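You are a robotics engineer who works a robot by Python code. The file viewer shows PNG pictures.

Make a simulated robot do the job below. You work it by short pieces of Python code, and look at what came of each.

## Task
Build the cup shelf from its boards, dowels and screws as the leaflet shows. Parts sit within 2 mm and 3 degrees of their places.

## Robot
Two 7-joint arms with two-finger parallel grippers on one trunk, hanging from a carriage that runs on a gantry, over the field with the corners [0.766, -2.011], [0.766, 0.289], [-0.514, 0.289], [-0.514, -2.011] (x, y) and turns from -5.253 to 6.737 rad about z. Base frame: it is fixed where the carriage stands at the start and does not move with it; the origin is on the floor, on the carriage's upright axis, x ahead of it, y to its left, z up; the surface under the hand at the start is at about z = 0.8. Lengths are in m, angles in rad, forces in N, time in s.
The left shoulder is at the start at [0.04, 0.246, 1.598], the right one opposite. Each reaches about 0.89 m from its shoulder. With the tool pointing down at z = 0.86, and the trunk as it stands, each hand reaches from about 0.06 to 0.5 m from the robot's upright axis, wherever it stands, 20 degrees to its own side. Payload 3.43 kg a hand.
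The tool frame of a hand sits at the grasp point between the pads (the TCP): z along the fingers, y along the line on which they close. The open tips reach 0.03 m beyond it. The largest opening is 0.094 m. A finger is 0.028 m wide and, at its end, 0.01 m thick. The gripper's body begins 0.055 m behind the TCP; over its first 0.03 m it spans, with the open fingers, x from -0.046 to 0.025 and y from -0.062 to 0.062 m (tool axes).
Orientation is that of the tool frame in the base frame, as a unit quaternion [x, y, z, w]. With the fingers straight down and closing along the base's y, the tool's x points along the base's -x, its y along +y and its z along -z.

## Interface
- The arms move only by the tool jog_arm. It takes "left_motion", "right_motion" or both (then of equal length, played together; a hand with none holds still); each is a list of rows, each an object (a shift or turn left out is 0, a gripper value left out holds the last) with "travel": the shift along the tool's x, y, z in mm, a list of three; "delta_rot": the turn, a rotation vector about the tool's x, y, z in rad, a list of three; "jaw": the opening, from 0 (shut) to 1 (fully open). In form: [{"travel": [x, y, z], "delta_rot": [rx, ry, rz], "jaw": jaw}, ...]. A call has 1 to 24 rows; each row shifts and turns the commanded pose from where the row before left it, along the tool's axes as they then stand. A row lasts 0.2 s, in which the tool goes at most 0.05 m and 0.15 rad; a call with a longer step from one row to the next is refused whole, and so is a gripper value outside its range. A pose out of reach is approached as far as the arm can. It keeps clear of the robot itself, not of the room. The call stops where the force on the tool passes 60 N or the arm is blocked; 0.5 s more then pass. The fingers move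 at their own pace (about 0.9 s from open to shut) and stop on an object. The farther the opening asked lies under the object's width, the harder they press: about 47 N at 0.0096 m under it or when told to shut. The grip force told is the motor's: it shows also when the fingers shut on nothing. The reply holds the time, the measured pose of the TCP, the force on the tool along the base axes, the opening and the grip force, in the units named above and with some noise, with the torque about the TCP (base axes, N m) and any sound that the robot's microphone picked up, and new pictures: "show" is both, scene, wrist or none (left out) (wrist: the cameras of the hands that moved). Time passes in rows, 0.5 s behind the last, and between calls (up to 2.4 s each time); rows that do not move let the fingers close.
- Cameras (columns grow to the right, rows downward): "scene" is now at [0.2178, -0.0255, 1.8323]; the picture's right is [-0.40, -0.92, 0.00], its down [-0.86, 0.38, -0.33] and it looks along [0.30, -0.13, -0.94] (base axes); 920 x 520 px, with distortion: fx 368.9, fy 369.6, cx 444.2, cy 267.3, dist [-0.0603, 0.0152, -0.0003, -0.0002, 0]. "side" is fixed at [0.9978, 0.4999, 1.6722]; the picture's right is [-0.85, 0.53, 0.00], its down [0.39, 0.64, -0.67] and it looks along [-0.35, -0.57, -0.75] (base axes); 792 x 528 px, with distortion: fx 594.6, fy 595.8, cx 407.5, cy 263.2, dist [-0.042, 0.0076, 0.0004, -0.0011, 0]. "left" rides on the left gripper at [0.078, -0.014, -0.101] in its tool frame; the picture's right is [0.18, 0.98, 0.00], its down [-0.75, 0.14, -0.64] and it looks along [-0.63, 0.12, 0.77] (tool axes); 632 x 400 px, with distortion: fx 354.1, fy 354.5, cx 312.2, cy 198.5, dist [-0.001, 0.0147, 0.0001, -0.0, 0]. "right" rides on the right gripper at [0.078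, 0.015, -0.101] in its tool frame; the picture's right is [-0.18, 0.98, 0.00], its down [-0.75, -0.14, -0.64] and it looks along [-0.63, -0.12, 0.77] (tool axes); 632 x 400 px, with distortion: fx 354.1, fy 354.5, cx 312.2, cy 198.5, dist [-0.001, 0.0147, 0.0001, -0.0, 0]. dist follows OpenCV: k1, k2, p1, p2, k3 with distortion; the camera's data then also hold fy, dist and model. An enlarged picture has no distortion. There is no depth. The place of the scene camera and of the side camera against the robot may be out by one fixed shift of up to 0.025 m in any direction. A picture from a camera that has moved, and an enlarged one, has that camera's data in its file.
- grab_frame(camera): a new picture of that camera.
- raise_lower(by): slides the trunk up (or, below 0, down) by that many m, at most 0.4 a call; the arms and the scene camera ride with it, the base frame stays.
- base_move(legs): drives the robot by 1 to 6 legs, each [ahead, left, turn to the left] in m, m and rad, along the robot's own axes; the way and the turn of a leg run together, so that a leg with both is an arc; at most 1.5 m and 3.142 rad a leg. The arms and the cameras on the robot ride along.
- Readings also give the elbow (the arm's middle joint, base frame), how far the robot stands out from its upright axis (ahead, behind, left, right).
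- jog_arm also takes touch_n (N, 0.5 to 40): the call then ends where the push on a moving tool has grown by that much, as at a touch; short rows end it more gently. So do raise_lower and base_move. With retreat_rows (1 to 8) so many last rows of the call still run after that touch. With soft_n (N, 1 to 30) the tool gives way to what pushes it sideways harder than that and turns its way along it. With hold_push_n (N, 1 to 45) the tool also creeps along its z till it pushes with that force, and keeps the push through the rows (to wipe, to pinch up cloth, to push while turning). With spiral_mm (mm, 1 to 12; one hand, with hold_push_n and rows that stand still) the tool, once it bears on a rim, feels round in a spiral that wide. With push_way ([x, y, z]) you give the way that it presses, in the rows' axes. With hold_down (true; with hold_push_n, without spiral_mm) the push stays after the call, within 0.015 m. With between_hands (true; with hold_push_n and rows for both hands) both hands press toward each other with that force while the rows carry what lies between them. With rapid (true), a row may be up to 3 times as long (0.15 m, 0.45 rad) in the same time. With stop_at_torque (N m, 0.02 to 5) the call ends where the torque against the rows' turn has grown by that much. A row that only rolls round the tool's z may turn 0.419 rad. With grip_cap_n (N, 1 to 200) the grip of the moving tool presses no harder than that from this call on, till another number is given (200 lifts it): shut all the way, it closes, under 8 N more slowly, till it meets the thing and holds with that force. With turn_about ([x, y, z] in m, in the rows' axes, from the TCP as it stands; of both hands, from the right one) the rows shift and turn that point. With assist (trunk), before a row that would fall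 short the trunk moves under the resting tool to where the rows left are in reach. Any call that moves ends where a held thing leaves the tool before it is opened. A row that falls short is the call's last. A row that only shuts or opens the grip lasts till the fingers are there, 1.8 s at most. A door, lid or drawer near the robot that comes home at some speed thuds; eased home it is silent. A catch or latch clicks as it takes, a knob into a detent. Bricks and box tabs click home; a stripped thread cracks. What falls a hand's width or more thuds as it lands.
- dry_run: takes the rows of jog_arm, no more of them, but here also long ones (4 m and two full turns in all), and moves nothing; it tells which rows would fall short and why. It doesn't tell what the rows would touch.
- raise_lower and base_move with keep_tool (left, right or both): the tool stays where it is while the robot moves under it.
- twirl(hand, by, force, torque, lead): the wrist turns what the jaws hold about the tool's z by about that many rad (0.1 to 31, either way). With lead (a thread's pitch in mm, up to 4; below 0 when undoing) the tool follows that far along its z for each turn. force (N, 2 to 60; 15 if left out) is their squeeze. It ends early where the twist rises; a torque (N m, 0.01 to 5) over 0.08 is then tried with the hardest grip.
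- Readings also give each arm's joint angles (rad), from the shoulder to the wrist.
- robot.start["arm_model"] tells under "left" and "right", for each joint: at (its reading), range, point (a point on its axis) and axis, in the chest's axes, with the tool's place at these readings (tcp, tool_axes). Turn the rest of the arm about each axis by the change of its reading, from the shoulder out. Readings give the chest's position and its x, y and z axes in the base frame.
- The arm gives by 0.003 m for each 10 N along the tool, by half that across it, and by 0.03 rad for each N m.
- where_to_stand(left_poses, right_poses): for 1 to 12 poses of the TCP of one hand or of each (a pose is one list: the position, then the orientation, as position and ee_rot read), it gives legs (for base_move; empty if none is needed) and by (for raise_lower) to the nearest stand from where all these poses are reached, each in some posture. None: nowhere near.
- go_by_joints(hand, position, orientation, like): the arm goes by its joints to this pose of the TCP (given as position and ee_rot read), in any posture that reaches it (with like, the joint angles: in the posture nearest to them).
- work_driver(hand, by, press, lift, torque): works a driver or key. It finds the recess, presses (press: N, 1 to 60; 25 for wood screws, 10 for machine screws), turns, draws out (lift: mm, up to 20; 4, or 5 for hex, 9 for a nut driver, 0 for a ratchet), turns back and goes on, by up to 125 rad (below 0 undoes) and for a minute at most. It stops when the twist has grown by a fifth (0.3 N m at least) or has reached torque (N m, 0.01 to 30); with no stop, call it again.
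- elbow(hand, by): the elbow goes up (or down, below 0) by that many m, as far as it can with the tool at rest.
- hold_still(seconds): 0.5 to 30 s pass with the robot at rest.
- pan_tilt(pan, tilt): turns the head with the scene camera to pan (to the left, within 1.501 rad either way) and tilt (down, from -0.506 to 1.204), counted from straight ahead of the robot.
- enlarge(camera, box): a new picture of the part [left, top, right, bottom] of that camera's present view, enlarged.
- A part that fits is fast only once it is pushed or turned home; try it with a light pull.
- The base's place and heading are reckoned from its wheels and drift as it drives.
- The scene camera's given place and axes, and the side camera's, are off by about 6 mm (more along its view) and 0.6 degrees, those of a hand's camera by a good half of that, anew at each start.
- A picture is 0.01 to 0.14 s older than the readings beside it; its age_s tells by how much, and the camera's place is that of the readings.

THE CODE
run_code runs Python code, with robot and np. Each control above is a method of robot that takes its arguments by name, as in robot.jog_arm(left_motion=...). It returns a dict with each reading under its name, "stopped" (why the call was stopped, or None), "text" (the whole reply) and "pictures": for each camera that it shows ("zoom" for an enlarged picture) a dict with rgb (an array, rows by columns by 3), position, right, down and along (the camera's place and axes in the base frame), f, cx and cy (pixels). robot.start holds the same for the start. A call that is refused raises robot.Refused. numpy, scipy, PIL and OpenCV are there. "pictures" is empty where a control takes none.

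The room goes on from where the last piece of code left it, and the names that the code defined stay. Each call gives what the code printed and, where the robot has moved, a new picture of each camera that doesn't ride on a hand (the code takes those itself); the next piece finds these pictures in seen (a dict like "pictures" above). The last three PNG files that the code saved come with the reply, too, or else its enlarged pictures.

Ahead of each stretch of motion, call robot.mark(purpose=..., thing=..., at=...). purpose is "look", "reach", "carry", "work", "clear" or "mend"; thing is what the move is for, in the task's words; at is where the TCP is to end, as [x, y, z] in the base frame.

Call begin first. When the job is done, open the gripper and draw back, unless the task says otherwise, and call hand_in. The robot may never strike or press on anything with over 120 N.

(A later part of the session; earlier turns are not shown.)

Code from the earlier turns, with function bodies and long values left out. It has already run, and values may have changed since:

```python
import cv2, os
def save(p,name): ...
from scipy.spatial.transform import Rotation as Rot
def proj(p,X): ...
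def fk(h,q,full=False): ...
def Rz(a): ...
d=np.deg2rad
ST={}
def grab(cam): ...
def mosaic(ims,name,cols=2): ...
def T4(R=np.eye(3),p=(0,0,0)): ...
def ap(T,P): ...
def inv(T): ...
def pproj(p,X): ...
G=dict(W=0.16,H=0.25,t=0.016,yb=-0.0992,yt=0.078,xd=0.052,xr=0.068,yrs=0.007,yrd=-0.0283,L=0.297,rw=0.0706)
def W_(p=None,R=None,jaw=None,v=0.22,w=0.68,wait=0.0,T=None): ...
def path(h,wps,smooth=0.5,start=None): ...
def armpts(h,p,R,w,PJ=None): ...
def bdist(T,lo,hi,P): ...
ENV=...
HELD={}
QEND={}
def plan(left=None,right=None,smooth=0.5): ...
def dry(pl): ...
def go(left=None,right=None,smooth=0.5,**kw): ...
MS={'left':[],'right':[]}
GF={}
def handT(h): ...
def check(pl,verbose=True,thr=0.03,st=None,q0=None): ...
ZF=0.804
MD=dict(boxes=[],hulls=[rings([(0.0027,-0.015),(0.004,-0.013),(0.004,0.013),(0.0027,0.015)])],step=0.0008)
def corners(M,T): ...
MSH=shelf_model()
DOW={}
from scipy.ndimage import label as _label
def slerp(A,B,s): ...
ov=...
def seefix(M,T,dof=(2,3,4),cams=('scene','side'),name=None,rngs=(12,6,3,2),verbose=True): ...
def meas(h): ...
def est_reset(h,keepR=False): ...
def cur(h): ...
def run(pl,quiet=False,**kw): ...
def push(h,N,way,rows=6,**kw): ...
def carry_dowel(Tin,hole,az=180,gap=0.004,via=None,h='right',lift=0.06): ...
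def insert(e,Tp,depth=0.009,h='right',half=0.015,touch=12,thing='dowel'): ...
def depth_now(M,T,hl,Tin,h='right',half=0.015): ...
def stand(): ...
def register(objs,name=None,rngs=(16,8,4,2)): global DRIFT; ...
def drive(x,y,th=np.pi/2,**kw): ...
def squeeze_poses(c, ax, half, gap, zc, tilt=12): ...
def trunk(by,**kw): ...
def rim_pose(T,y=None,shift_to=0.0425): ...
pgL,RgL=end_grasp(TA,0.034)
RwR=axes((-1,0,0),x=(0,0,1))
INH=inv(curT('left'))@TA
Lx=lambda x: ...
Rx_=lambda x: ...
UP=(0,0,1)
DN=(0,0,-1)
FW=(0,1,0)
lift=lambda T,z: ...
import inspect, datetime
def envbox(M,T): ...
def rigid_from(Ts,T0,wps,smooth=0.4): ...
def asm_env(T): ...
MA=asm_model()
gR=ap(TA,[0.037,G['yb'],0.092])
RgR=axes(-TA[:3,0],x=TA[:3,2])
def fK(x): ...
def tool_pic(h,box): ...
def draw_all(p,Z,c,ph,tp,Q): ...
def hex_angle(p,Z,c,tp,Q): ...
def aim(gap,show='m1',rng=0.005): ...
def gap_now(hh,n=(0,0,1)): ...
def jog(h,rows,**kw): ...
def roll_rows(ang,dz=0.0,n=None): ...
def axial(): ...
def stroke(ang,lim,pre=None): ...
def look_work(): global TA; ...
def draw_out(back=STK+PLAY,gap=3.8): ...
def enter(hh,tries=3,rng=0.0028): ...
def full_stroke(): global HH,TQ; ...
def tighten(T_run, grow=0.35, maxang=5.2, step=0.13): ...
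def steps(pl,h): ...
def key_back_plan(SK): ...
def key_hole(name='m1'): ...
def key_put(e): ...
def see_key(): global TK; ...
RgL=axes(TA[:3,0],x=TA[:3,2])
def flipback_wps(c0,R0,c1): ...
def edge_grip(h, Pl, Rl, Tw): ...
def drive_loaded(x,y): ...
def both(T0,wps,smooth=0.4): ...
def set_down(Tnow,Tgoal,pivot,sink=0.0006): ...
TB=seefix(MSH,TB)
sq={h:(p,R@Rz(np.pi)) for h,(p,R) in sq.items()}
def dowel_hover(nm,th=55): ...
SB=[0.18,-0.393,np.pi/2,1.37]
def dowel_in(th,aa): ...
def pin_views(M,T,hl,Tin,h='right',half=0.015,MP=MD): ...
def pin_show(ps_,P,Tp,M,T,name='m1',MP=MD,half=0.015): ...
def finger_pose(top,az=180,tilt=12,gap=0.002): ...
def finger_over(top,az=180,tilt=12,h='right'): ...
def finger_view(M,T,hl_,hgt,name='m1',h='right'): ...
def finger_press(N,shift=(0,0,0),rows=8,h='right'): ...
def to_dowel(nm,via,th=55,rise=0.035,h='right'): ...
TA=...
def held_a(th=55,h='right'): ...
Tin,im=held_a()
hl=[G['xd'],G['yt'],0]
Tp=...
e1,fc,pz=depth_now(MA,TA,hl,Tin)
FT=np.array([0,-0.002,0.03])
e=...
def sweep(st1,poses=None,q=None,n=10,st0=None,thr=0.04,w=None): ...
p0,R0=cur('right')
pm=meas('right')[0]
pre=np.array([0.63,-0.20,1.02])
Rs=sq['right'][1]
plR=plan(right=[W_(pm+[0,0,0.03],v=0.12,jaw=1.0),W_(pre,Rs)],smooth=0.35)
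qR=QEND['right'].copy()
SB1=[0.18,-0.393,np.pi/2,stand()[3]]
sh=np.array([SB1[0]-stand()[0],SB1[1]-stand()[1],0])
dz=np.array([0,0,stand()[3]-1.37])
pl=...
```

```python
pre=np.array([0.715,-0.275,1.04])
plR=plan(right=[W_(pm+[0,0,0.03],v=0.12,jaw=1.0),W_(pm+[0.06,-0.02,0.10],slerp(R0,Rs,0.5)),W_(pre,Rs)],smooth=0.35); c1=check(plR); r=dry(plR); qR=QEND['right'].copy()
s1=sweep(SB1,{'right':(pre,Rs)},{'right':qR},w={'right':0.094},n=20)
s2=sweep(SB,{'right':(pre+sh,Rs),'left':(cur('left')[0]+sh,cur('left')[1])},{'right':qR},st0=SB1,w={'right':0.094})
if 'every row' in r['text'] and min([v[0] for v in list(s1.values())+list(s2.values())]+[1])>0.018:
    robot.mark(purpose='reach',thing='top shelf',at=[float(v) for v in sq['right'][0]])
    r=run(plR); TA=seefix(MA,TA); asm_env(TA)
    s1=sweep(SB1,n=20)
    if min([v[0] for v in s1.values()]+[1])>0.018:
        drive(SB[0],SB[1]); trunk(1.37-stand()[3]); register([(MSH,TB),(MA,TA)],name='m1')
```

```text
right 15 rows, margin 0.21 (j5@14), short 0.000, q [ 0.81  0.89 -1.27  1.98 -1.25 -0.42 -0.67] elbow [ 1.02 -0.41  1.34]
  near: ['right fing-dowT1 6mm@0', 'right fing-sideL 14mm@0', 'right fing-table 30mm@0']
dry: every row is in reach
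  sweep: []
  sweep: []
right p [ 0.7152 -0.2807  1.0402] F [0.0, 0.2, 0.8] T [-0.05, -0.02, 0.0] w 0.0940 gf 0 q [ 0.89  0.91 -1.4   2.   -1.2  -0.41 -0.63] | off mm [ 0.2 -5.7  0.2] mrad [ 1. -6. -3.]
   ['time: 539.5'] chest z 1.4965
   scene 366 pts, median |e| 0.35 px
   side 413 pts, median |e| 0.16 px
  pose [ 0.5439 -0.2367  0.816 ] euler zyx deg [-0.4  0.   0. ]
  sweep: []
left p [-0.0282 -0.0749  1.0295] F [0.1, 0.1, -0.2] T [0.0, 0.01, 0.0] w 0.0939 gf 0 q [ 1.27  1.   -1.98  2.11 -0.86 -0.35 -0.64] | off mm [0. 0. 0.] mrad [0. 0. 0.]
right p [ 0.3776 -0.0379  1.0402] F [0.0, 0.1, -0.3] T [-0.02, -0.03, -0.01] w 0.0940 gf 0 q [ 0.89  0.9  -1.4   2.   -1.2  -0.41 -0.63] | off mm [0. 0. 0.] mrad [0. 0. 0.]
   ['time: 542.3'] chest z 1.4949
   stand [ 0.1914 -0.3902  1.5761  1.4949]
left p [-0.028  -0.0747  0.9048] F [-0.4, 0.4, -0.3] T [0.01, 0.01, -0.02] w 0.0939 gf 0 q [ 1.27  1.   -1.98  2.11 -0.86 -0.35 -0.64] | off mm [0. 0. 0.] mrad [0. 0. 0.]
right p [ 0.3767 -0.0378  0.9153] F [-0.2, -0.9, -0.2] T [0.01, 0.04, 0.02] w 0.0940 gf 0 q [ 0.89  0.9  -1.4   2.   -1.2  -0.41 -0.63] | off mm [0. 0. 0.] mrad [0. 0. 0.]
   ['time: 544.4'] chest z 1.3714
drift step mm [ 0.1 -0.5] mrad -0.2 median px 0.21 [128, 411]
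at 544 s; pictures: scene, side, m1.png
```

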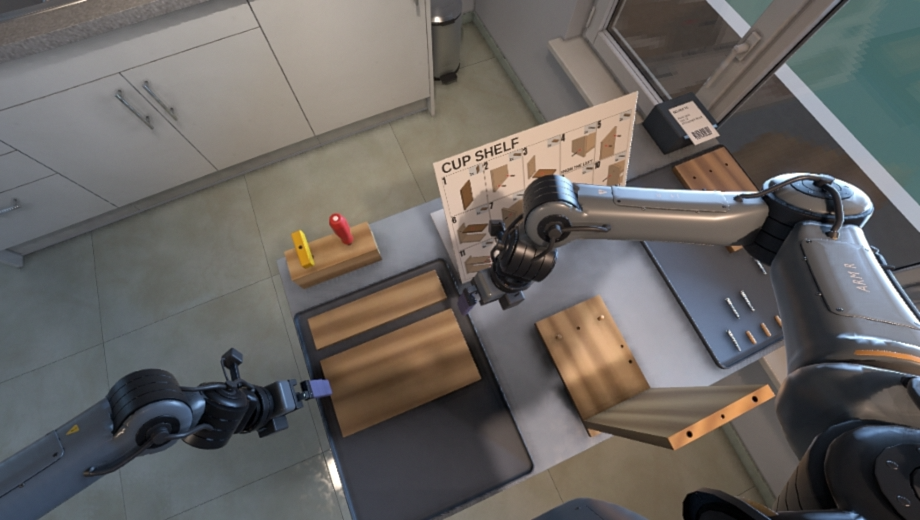

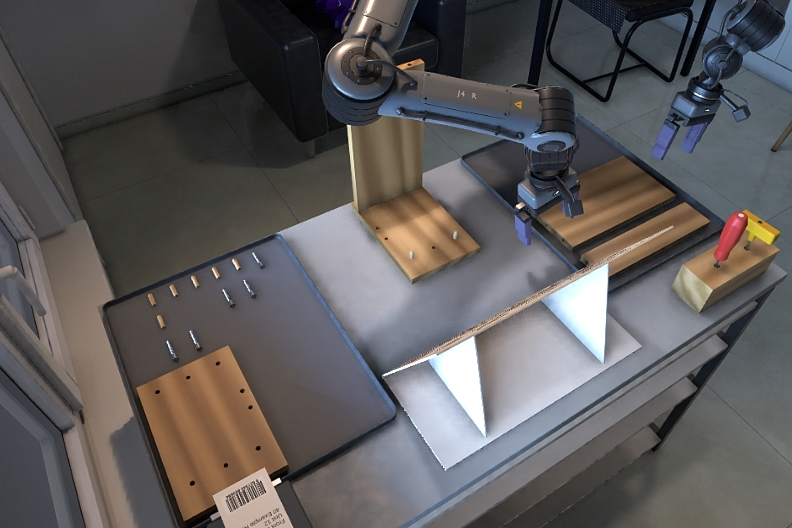

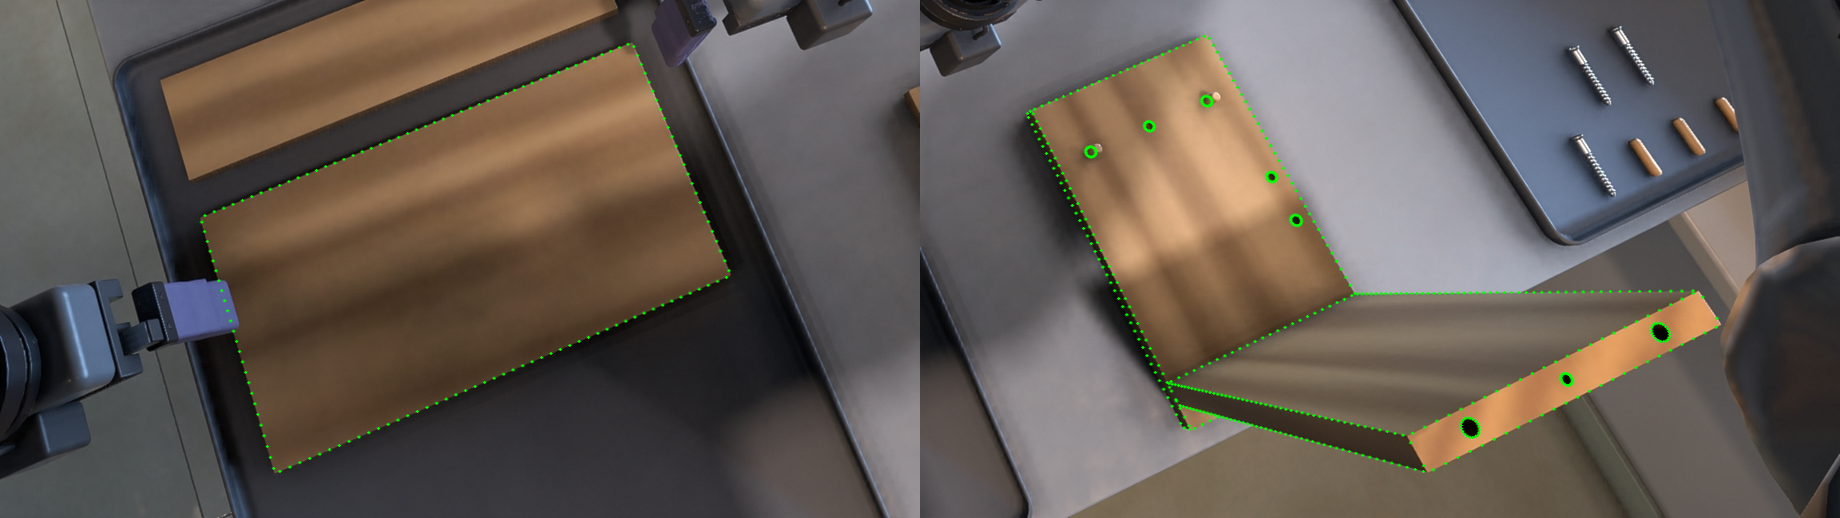

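```python
TB=seefix(MSH,TB); ENV['shB']=envbox(MSH,TB)
sq=squeeze_poses(TB[:3,3],TB[:3,2]*np.sign(TB[0,2]),G['L']/2,0.004,ZF+0.006); sq={h:(p,R@Rz(np.pi)) for h,(p,R) in sq.items()}
pl=plan(**{h:[W_(sq[h][0]+[0,0,0.04],sq[h][1]),W_(sq[h][0],v=0.06)] for h in MS},smooth=0.3); rep=check(pl,thr=0.015); r=dry(pl)
if 'every row' in r['text'] and min(v[0] for v in rep.values())>0.0015:
    r=run(pl); TB=seefix(MSH,TB)
    for h,s in (('left',-1),('right',1)):
        Th=handT(h); sy=np.sign(Th[0,1]*s); print(h,'pad edge in shelf frame',np.round(1000*ap(inv(TB)@Th,[0,sy*0.047,0.03]),1))
    mosaic([grab('left'),grab('right')],'m1')
```

```text
scene 124 pts, median |e| 0.23 px
   side 180 pts, median |e| 0.17 px
  pose [ 0.1602 -0.0891  0.812 ] euler zyx deg [89.32  0.   90.  ]
left 8 rows, margin 0.42 (j4@0), short 0.000, q [ 1.06  0.76 -1.89  1.96 -0.84 -0.47 -0.59] elbow [-0.27 -0.12  1.23]
right 8 rows, margin 0.25 (j5@2), short 0.000, q [ 0.74  0.63 -1.47  1.89 -1.11 -0.65 -0.57] elbow [ 0.61 -0.15  1.16]
  near: ['right fing-trayL 4mm@7', 'left fing-trayL 4mm@6', 'left fing-shB 4mm@5', 'right fing-shB 4mm@6', 'right fing-table 8mm@7', 'left fing-table 8mm@6', 'right fing-rimL2 9mm@7', 'left fing-rimL1 9mm@6']
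dry: every row is in reach
left p [ 0.0479 -0.0879  0.8472] F [-1.5, -0.9, 0.3] T [0.01, 0.01, 0.05] w 0.0939 gf 0 q [ 1.13  0.74 -1.99  1.96 -0.79 -0.46 -0.55] | off mm [ 0.4 -0.1 -1.9] mrad [-6.  2.  2.]
right p [ 0.2743 -0.091   0.8484] F [-0.4, -0.1, -0.9] T [0.04, -0.02, -0.01] w 0.0940 gf 0 q [ 0.76  0.63 -1.5   1.9  -1.09 -0.65 -0.56] | off mm [ 1.3 -0.5 -0.7] mrad [ 4.  2. -3.]
   ['time: 546.9'] chest z 1.3716
   scene 76 pts, median |e| 0.14 px
   side 150 pts, median |e| 0.15 px
  pose [ 0.1602 -0.0891  0.812 ] euler zyx deg [89.32  0.   90.  ]
left pad edge in shelf frame [  -0.6   -3.  -153.9]
right pad edge in shelf frame [ -0.3  -2.8 153.7]
at 547 s; pictures: scene, side, m1.png
```

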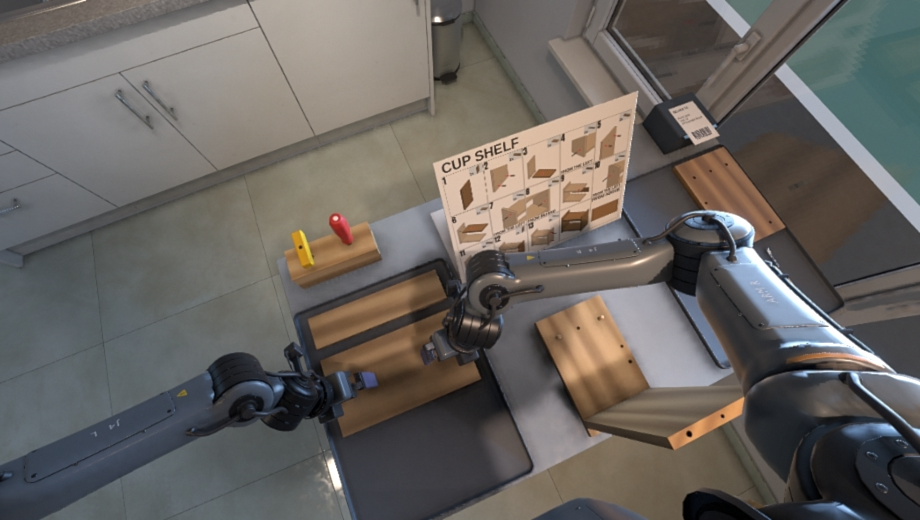

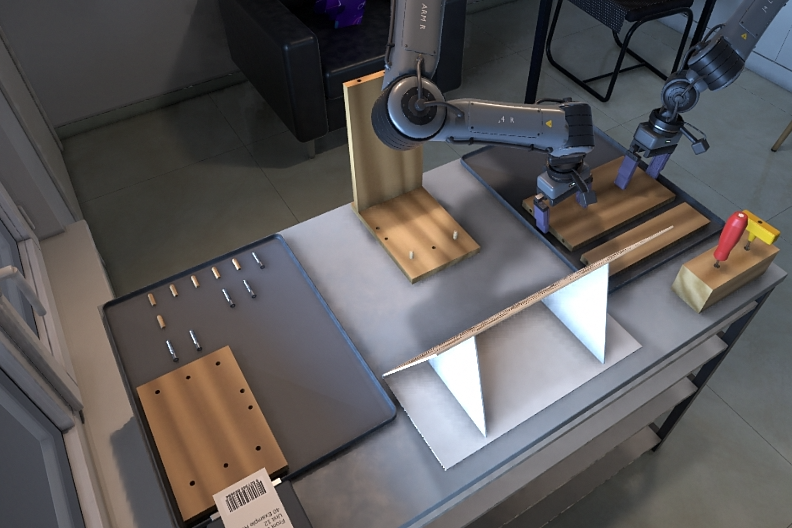

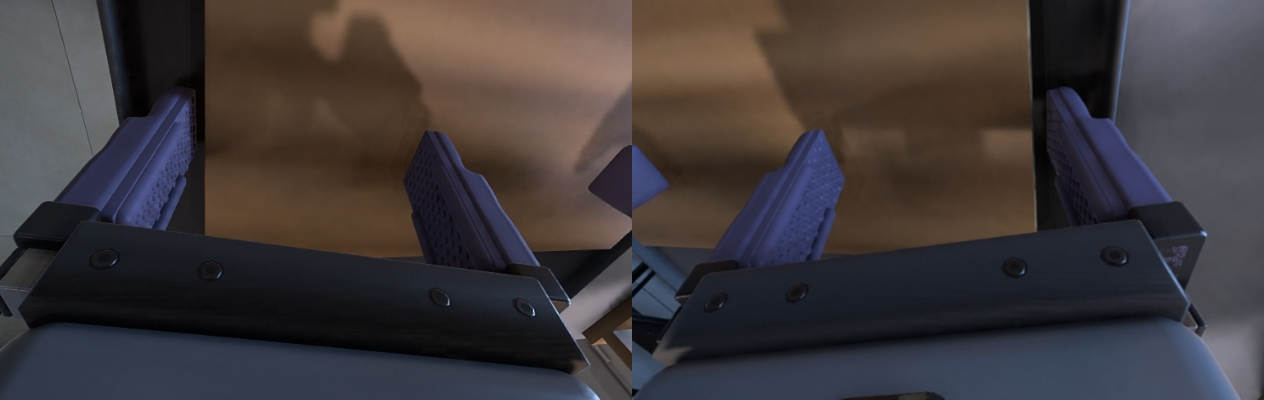

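```python
ax=TB[:3,2]*np.sign(TB[0,2]); fw=np.cross([0,0,1],ax); w={}
for h,s in (('left',-1),('right',1)):
    p0,R0=cur(h); sy=np.sign(R0[0,1]*s); e=p0+R0@[0,sy*0.047,0.03]; R1=Rot.from_rotvec(fw*s*d(1.5)).as_matrix()@R0; e1=e-s*ax*0.011+[0,0,0.001]
    w[h]=[W_(e1-R1@[0,sy*0.047,0.03],R1,v=0.016)]; print(h,R0[:,2],R1[:,2])
robot.mark(purpose='carry',thing='top shelf',at=[-0.06,-0.087,0.865])
r=go(**w,smooth=0.15); TB=seefix(MSH,TB)
for h,s in (('left',-1),('right',1)):
    Th=handT(h); sy=np.sign(Th[0,1]*s); print(h,'pad edge',np.round(1000*ap(inv(TB)@Th,[0,sy*0.047,0.03]),1),'inner',np.round(1000*ap(inv(TB)@Th,[0,-sy*0.047,0.03]),1))
```

```text
left [ 0.2068 -0.0048 -0.9784] [ 0.2323 -0.0051 -0.9726]
right [-0.2082  0.0043 -0.9781] [-0.2337  0.0046 -0.9723]
left p [ 0.0522 -0.0889  0.8488] F [-11.8, 0.5, -0.4] T [-0.03, 0.47, -0.03] w 0.0939 gf 0 q [ 1.13  0.73 -1.99  1.97 -0.79 -0.47 -0.55] | off mm [-5.4 -0.9 -1.4] mrad [ 3. 22.  2.]
right p [ 0.2704 -0.0907  0.849 ] F [11.6, -0.1, -0.8] T [0.02, -0.37, -0.01] w 0.0941 gf 1 q [ 0.76  0.63 -1.5   1.9  -1.08 -0.64 -0.57] | off mm [ 6.7 -0.2 -1.8] mrad [ -2. -15.   3.]
   ['time: 548.1'] chest z 1.3716
   scene 80 pts, median |e| 0.15 px
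   side 179 pts, median |e| 0.17 px
  pose [ 0.1612 -0.0896  0.812 ] euler zyx deg [89.45  0.   90.  ]
left pad edge [  -0.4   -2.4 -148.7] inner [ -0.4  17.5 -56.9]
right pad edge [  0.5  -2.1 149.3] inner [ 0.5 18.5 57.5]
at 548 s; pictures: scene, side, 1456_zoom.png, 1458_zoom.png
```

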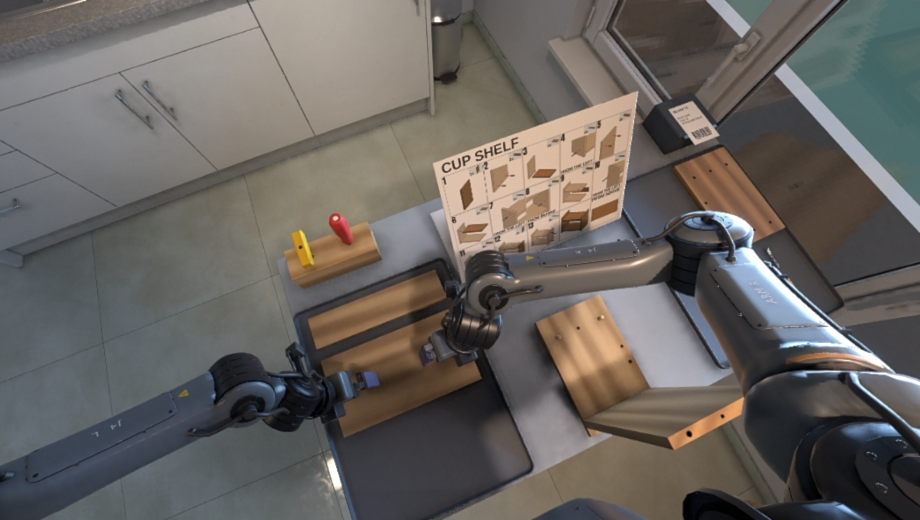

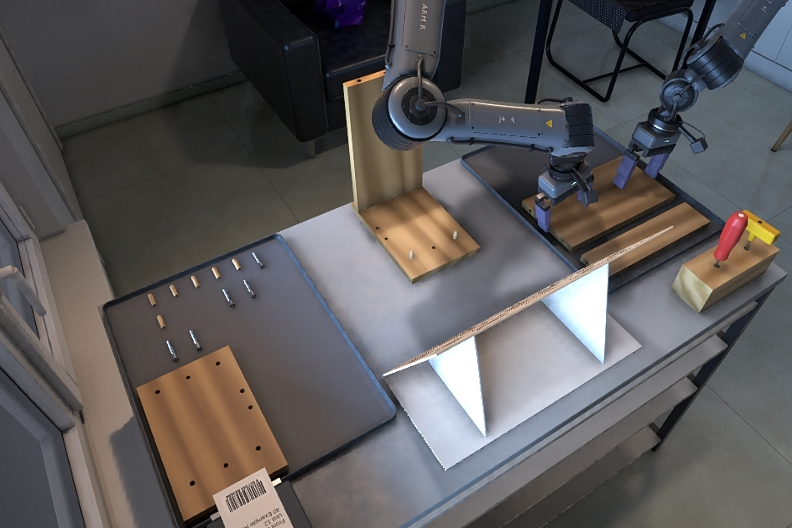

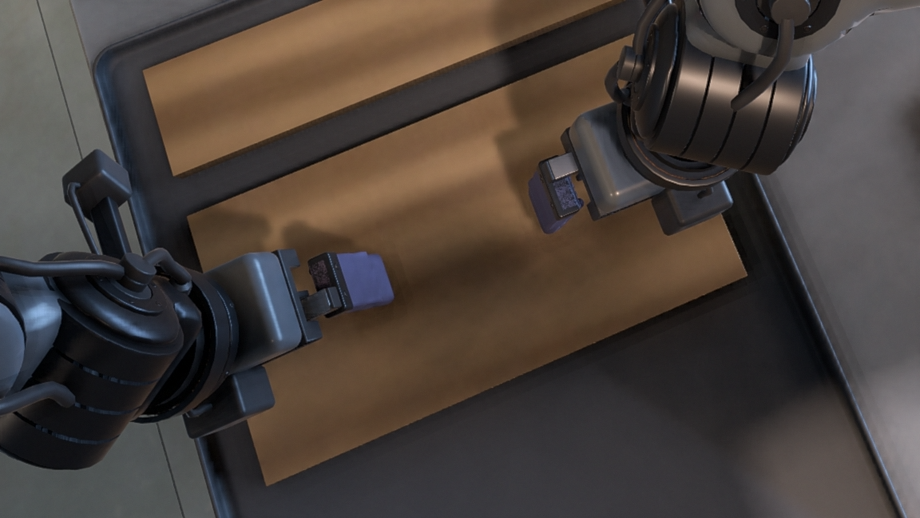

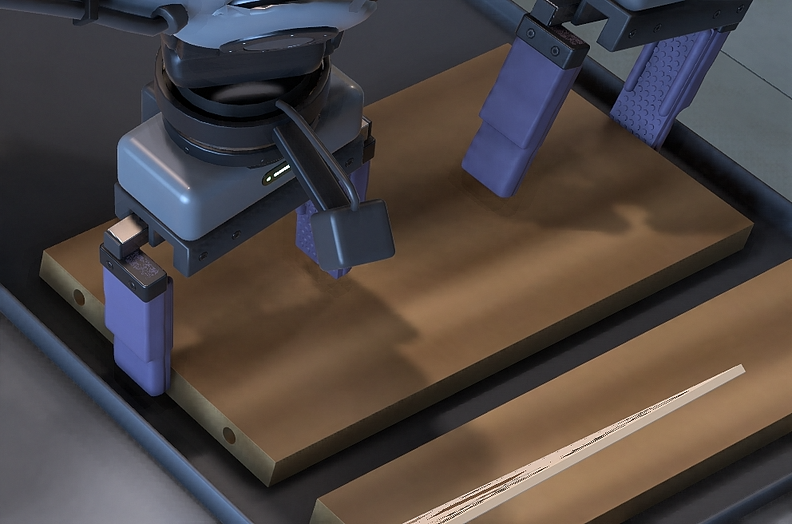

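```python
Ts={}; pre={}
for h,s in (('left',-1),('right',1)):
    p0,R0=cur(h); sy=np.sign(R0[0,1]*s); e=p0+R0@[0,sy*0.047,0.03]; R1=Rot.from_rotvec(fw*s*d(1.2)).as_matrix()@R0; e1=e-s*ax*0.006
    Ts[h]=T4(R1,e1-R1@[0,sy*0.047,0.03]); pre[h]=path(h,[W_(Ts[h][:3,3],R1,v=0.016)],0.1)
Trim=rim_pose(TB); T1=lift(Trim,0.005); T1[0,3]=TB[0,3]-0.001
pl,TT=rigid_from(Ts,TB,[W_(T1[:3,3],T1[:3,:3],v=0.025,w=0.08),W_(Trim[:3,3]+[0,0,0.005],v=0.06),W_(Trim[:3,3]-[0,0,0.0005],v=0.015)],0.3)
n=min(len(pre['left']),len(pre['right'])); pl={h:pre[h][-n:]+pl[h] for h in MS}
shB=ENV.pop('shB'); check(pl,thr=0.012); r=dry(pl); print(Trim[:3,3],len(pl['left']))
if 'every row' in r['text']:
    k=n+6; r=run({h:pl[h][:k] for h in MS}); Fq=ST['right_wrist_force'][0]
    Tb=seefix(MSH,TT[5],dof=range(6)); print('off plan mm',1000*(corners(MSH,Tb)-corners(MSH,TT[5]))[:,2])
    if 18<Fq<34 and np.abs((corners(MSH,Tb)-corners(MSH,TT[5]))[:,2]).max()<0.005:
        r=run({h:pl[h][k:] for h in MS}); TB=seefix(MSH,Trim,dof=range(6),name='m1'); print('off plan mm',1000*(corners(MSH,TB)-corners(MSH,Trim))[:,2])
```

```text
left 20 rows, margin 0.48 (j4@14), short 0.000, q [ 0.99  1.06 -1.76  2.01 -0.87 -0.39 -0.83] elbow [-0.34 -0.19  1.26]
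right 20 rows, margin 0.34 (j5@16), short 0.000, q [ 0.66  0.32 -1.38  1.7  -1.11 -0.73 -0.58] elbow [ 0.51 -0.14  1.11]
  near: ['left fing-trayL 4mm@2', 'right fing-trayL 4mm@19', 'left fing-table 8mm@2', 'right fing-table 8mm@19']
dry: every row is in reach
[ 0.0425 -0.0896  0.8206] 20
left p [ 0.0356 -0.0885  0.8676] F [-23.5, 0.7, -1.2] T [0.0, 0.86, -0.05] w 0.0940 gf 1 q [ 1.18  0.76 -1.98  2.03 -0.89 -0.48 -0.48] | off mm [-9.6 -0.4 -2.5] mrad [ 4. 38.  1.]
right p [ 0.2527 -0.0918  0.8558] F [23.6, 0.5, -4.0] T [-0.03, -0.85, 0.07] w 0.0942 gf 1 q [ 0.74  0.62 -1.49  1.91 -1.04 -0.63 -0.58] | off mm [12.1 -1.4 -3.6] mrad [  1. -40.  -0.]
   ['time: 550.3'] chest z 1.3716
   scene 70 pts, median |e| 0.12 px
   side 173 pts, median |e| 0.15 px
  pose [ 0.1418 -0.0898  0.8244] euler zyx deg [89.18 -0.02 93.25]
off plan mm [-1.2613 -1.0154 -1.207  -0.9611 -1.2606 -1.0146 -1.2063 -0.9604]
left p [-0.0646 -0.0882  0.8628] F [-26.1, -0.3, 0.5] T [0.01, 0.97, -0.05] w 0.0940 gf 1 q [ 1.2   1.03 -2.04  2.04 -0.78 -0.39 -0.76] | off mm [-11.1  -0.2  -1.8] mrad [ 4. 43.  4.]
right p [ 0.1529 -0.0907  0.8512] F [26.6, -0.2, 2.7] T [-0.06, -1.2, 0.03] w 0.0942 gf 2 q [ 0.76  0.32 -1.5   1.71 -1.11 -0.7  -0.48] | off mm [11.  -0.3 -2.8] mrad [  1. -44.   1.]
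   ['time: 552.9'] chest z 1.3711
   scene 80 pts, median |e| 0.08 px
   side 178 pts, median |e| 0.14 px
  pose [ 0.0428 -0.089   0.8208] euler zyx deg [89.42  0.04 93.32]
off plan mm [0.3312 0.2189 0.2077 0.0954 0.3309 0.2185 0.2073 0.095 ]
at 553 s; pictures: scene, side, m1.png
```

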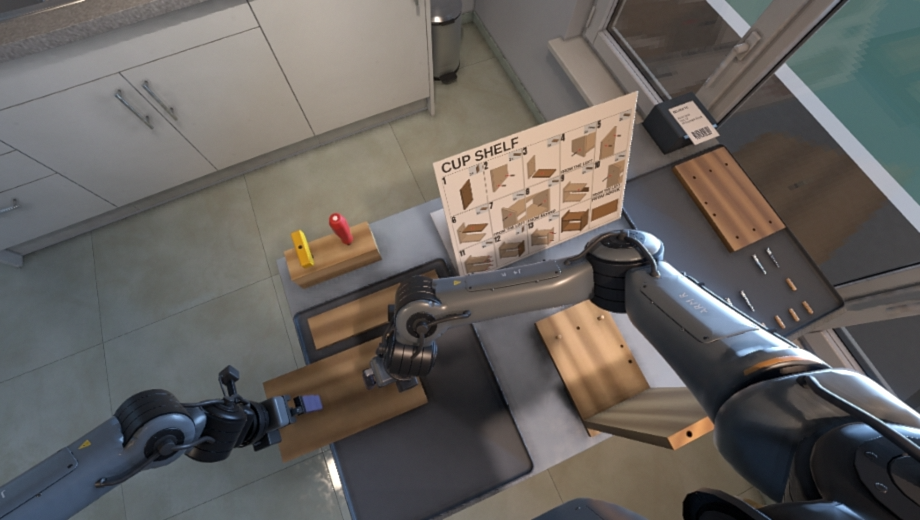

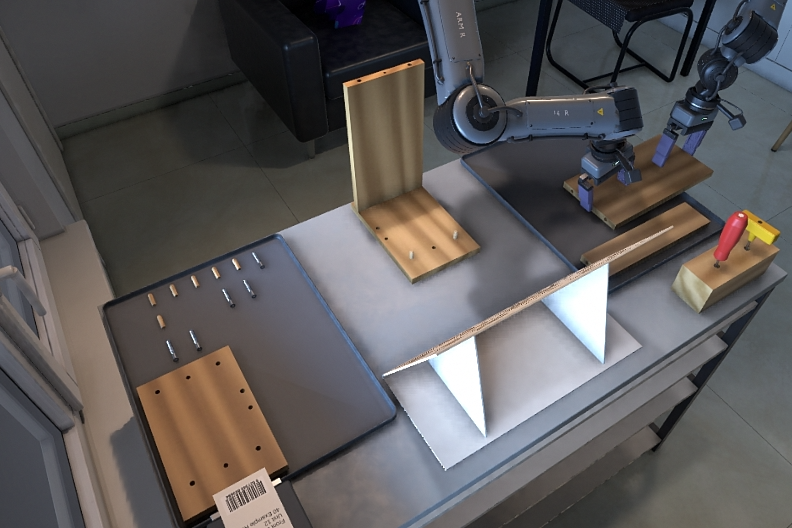

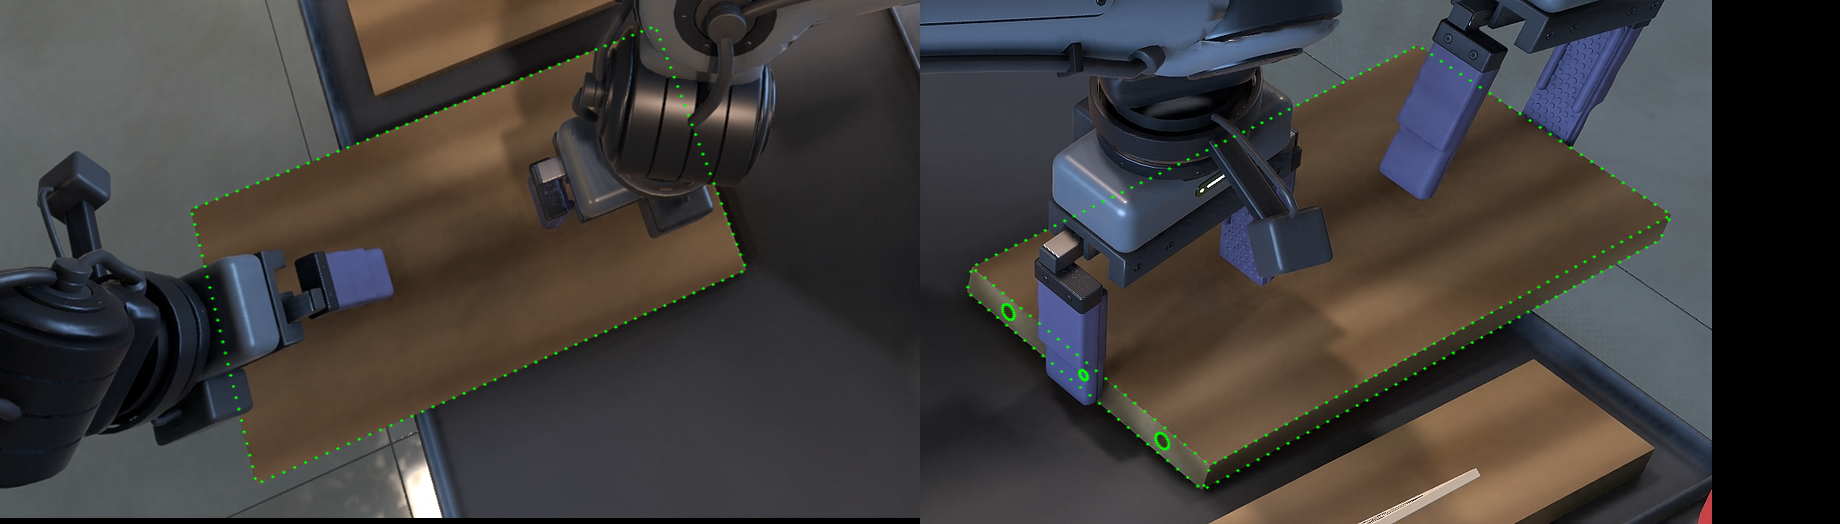

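```python
import inspect
a=grab('scene'); b=grab('side'); save(a,'a.png'); save(b,'b.png')
for h in MS: print(h,np.round(cur(h)[0],4),np.round(meas(h)[0],4),np.round(cur(h)[1],3).tolist(),ST[h+'_wrist_force'],ST[h+'_joint angles'])
print(stand()); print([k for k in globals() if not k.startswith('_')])
```

```text
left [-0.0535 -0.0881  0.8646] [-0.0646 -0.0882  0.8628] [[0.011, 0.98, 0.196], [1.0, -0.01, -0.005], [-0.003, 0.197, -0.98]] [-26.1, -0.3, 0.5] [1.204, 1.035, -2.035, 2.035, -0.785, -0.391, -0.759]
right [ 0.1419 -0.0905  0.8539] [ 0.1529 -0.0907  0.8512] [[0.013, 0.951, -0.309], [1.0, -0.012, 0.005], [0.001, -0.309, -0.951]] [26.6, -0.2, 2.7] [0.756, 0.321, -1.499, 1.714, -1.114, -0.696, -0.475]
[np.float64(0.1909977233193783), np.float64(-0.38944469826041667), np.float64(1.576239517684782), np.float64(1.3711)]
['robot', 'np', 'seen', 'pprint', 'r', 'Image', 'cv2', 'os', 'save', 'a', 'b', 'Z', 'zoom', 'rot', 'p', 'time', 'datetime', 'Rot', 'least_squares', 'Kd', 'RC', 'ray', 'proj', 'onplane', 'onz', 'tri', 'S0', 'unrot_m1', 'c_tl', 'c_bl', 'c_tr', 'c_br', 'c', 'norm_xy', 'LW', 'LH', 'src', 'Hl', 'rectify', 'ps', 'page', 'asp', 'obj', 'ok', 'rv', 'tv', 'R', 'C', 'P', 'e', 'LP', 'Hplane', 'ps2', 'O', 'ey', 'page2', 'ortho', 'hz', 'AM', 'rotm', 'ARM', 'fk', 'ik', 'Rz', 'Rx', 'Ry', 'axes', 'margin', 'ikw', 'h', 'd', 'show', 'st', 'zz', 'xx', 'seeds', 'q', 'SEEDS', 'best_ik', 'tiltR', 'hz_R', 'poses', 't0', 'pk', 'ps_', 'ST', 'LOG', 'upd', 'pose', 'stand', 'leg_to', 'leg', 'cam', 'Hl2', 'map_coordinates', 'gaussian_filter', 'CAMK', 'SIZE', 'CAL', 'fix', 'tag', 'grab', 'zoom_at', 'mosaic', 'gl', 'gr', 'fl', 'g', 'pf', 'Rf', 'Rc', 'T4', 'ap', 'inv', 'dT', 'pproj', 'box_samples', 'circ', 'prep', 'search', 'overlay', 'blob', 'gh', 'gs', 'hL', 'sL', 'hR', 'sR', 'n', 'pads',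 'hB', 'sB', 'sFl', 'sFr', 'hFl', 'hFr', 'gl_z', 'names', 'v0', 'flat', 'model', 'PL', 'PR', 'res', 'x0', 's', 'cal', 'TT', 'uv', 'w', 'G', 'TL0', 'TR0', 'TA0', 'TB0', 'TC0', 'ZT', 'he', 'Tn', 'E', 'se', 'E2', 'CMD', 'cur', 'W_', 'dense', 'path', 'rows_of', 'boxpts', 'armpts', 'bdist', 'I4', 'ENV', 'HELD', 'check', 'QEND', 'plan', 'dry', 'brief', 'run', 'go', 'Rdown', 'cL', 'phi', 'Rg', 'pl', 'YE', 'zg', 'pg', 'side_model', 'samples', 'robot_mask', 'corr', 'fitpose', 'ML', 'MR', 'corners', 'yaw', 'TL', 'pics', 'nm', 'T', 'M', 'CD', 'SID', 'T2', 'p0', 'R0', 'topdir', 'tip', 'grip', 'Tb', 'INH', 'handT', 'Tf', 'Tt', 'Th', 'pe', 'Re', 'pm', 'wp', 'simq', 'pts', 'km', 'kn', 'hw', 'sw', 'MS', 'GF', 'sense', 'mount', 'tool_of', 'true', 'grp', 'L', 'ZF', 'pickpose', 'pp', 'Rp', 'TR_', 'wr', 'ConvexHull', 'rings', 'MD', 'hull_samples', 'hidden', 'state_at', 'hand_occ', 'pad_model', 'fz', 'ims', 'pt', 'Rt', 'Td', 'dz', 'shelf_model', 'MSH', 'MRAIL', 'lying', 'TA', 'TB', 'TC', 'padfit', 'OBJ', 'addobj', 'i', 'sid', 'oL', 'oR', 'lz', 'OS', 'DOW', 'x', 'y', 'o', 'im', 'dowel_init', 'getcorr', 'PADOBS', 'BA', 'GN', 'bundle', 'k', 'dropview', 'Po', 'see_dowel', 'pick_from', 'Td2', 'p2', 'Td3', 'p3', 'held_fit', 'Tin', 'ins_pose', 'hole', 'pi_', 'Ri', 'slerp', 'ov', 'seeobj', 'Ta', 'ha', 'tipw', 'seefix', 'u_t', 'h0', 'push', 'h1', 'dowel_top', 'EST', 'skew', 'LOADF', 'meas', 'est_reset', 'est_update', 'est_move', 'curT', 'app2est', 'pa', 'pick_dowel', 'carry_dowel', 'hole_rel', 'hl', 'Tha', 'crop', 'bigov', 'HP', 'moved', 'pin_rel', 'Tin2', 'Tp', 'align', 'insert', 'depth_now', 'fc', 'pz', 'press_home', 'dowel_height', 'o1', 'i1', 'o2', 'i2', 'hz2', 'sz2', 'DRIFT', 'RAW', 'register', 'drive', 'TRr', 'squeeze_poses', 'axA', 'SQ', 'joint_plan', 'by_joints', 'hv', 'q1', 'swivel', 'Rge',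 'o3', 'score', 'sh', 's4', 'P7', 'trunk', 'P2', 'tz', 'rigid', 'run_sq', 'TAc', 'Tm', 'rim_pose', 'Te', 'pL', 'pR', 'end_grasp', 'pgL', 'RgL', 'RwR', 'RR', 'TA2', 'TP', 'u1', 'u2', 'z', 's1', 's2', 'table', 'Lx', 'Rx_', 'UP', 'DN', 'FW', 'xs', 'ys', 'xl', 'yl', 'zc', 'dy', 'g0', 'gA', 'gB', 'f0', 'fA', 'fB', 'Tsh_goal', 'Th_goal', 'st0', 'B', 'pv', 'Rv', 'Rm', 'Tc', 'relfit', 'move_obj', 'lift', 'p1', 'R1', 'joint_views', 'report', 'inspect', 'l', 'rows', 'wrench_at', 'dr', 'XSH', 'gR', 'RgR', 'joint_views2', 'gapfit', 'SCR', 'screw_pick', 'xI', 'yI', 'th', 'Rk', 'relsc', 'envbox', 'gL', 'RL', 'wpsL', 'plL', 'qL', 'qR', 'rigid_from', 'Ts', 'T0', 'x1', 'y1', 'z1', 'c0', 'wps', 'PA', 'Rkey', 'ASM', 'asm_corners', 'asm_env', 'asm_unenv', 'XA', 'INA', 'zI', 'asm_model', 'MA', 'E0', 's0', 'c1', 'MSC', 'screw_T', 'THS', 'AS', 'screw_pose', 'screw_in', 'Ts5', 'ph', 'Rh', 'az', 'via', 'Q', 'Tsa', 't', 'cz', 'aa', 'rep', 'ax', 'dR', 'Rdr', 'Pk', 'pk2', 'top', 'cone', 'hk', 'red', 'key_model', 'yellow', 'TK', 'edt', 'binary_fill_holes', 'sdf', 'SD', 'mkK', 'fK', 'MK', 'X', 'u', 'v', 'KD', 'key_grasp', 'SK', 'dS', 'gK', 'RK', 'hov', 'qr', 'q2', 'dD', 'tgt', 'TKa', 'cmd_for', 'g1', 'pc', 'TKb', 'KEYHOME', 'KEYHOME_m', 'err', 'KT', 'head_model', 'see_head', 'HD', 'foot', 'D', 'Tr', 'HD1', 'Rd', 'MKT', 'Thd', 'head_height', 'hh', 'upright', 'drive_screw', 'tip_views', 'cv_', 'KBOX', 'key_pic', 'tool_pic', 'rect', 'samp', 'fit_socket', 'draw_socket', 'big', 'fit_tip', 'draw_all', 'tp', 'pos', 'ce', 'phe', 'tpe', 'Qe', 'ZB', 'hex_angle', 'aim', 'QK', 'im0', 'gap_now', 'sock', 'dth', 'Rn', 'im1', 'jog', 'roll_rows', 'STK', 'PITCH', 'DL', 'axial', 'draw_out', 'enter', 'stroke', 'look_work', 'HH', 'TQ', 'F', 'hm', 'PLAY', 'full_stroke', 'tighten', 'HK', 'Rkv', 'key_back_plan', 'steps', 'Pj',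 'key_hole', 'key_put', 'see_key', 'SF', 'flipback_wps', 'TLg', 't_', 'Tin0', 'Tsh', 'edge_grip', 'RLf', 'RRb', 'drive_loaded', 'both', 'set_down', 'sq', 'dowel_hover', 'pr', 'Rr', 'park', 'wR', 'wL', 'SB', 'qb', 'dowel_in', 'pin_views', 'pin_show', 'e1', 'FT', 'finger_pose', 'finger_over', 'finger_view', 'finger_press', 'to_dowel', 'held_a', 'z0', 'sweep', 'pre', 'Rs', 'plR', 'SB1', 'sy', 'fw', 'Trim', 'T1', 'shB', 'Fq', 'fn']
at 553 s; pictures: a.png, b.png
```

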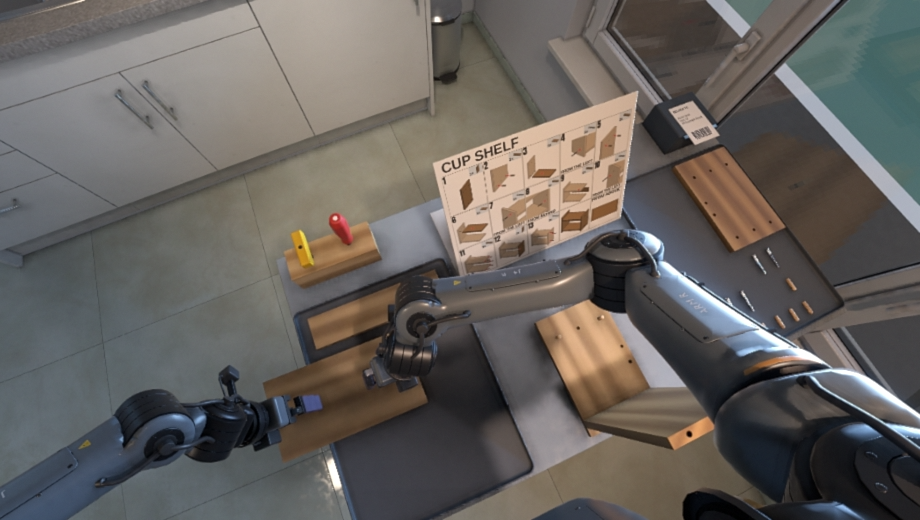

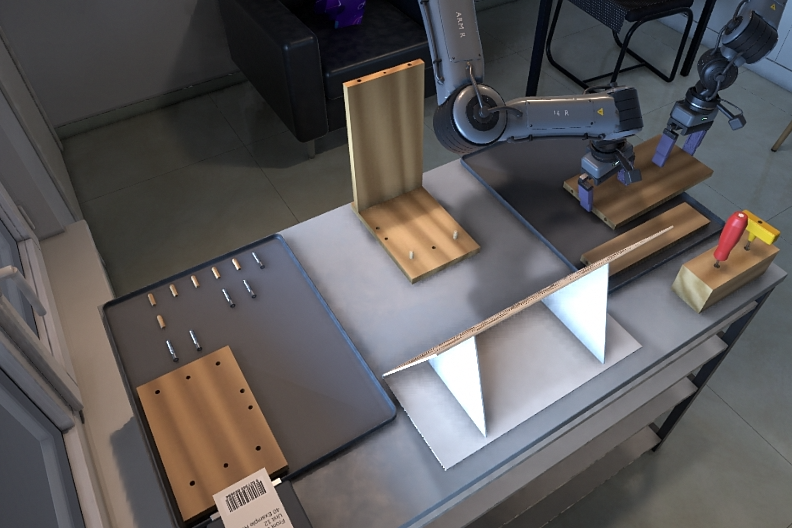

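```python
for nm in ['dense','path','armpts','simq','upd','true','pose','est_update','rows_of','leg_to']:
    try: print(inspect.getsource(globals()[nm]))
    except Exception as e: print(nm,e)
for k,(T,lo,hi) in ENV.items():
    c=ap(T,[lo,hi]); print(k,np.round(c.min(0),3),np.round(c.max(0),3))
print(Lx,Rx_,UP,DN,FW); print('INH',INH); print('RgL',RgL,'pgL',pgL,'RwR',RwR,'RgR',RgR,'gR',gR)
print(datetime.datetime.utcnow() if hasattr(datetime,'datetime') else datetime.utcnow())
```

```text
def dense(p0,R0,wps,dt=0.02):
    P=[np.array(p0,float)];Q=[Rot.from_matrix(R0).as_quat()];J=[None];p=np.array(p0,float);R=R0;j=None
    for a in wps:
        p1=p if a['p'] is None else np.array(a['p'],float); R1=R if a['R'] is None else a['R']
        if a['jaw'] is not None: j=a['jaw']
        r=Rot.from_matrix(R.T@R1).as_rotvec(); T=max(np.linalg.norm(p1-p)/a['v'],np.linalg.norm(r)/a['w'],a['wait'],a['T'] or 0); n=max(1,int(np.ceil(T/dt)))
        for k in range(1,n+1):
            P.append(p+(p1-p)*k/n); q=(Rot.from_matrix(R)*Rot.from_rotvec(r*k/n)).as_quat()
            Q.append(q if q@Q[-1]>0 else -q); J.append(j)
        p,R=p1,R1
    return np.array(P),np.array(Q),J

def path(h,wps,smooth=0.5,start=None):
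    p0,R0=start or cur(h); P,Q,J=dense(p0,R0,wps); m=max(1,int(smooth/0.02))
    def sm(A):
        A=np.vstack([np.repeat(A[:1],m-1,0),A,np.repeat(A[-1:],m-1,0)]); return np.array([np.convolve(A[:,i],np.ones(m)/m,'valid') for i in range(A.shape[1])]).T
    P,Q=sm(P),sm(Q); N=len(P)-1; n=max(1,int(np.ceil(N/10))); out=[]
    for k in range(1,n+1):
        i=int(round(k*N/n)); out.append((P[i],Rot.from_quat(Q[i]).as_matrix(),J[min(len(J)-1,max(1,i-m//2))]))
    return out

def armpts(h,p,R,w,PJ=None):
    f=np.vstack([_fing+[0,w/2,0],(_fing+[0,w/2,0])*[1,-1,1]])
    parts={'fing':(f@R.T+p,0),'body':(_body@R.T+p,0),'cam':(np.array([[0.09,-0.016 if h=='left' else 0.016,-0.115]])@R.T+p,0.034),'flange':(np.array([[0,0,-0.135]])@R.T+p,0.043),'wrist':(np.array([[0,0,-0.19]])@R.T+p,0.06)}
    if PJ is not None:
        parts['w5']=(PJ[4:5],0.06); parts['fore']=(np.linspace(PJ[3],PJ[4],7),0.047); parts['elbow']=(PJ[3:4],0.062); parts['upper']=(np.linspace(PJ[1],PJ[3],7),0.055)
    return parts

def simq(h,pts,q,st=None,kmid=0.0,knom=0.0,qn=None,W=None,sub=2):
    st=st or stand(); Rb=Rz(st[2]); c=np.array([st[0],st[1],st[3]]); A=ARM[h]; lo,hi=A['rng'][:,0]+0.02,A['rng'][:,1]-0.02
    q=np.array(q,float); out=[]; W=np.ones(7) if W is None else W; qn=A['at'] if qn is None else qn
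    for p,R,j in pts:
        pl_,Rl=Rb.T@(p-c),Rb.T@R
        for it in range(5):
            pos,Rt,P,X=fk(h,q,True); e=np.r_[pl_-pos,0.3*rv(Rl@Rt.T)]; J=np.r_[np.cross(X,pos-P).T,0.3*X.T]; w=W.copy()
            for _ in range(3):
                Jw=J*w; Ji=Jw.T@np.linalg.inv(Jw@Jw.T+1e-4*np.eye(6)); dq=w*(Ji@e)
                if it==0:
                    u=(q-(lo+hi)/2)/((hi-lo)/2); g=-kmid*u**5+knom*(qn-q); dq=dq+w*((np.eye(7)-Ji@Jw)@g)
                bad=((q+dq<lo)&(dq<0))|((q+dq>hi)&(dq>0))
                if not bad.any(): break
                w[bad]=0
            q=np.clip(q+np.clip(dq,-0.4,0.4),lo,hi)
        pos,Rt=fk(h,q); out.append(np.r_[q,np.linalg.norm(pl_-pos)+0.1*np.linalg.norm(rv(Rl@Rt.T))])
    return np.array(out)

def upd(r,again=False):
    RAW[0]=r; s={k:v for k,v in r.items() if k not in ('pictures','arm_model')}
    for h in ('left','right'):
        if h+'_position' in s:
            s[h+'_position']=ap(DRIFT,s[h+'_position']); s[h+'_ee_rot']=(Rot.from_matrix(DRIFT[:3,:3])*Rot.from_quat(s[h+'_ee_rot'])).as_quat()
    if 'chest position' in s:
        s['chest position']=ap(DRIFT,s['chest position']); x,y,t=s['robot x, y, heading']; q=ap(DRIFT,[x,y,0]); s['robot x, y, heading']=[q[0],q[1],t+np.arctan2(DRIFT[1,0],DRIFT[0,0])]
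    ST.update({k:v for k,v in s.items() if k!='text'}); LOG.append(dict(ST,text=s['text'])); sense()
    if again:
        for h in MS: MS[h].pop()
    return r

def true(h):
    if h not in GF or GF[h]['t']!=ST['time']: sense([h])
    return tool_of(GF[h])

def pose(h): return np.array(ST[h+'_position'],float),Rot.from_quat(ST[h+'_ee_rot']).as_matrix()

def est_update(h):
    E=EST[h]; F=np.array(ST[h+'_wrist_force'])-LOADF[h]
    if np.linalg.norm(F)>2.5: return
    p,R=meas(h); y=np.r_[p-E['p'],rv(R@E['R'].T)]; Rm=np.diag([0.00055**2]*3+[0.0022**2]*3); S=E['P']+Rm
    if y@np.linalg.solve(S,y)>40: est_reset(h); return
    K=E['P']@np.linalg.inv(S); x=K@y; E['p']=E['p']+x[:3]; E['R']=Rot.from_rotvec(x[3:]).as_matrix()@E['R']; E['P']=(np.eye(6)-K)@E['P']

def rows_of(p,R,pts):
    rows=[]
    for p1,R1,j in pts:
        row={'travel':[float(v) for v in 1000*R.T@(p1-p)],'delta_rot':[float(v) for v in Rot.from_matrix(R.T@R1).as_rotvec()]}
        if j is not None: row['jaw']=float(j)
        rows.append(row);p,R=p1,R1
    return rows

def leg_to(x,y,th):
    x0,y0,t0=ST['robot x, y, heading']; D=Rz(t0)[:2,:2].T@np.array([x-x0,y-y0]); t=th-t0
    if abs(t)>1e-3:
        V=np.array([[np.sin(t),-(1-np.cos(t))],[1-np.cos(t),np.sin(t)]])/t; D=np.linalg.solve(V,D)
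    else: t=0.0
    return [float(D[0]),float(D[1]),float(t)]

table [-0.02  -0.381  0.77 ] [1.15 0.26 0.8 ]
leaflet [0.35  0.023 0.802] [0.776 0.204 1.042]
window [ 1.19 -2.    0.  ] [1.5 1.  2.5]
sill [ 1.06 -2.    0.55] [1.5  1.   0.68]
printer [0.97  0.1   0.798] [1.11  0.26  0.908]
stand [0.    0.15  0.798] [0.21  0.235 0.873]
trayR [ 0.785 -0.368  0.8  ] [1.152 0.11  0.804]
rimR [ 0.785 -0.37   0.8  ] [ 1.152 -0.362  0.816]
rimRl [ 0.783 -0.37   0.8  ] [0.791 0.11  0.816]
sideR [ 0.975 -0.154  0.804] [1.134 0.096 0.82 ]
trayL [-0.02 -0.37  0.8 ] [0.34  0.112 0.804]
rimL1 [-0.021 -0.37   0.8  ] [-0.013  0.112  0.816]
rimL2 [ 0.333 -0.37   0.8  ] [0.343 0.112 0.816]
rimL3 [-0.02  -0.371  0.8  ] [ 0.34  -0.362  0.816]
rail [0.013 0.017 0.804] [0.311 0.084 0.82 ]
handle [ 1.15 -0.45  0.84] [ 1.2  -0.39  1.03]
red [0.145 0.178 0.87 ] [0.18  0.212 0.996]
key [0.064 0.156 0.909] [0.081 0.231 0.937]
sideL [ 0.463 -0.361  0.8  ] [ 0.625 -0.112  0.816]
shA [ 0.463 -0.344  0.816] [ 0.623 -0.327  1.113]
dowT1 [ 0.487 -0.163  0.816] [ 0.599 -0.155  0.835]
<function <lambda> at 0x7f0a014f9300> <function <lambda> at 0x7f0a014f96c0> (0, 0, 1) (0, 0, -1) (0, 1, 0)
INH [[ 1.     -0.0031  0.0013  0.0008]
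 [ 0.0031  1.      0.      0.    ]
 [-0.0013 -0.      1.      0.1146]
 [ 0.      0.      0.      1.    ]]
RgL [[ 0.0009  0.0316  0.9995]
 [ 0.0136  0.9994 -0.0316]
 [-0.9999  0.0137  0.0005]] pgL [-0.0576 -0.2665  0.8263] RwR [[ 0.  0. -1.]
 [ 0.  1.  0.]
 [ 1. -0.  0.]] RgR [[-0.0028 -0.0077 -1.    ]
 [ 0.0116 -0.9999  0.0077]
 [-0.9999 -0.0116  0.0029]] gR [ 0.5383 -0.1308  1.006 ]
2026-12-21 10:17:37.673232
at 553 s; pictures: none, as the robot has not moved
```

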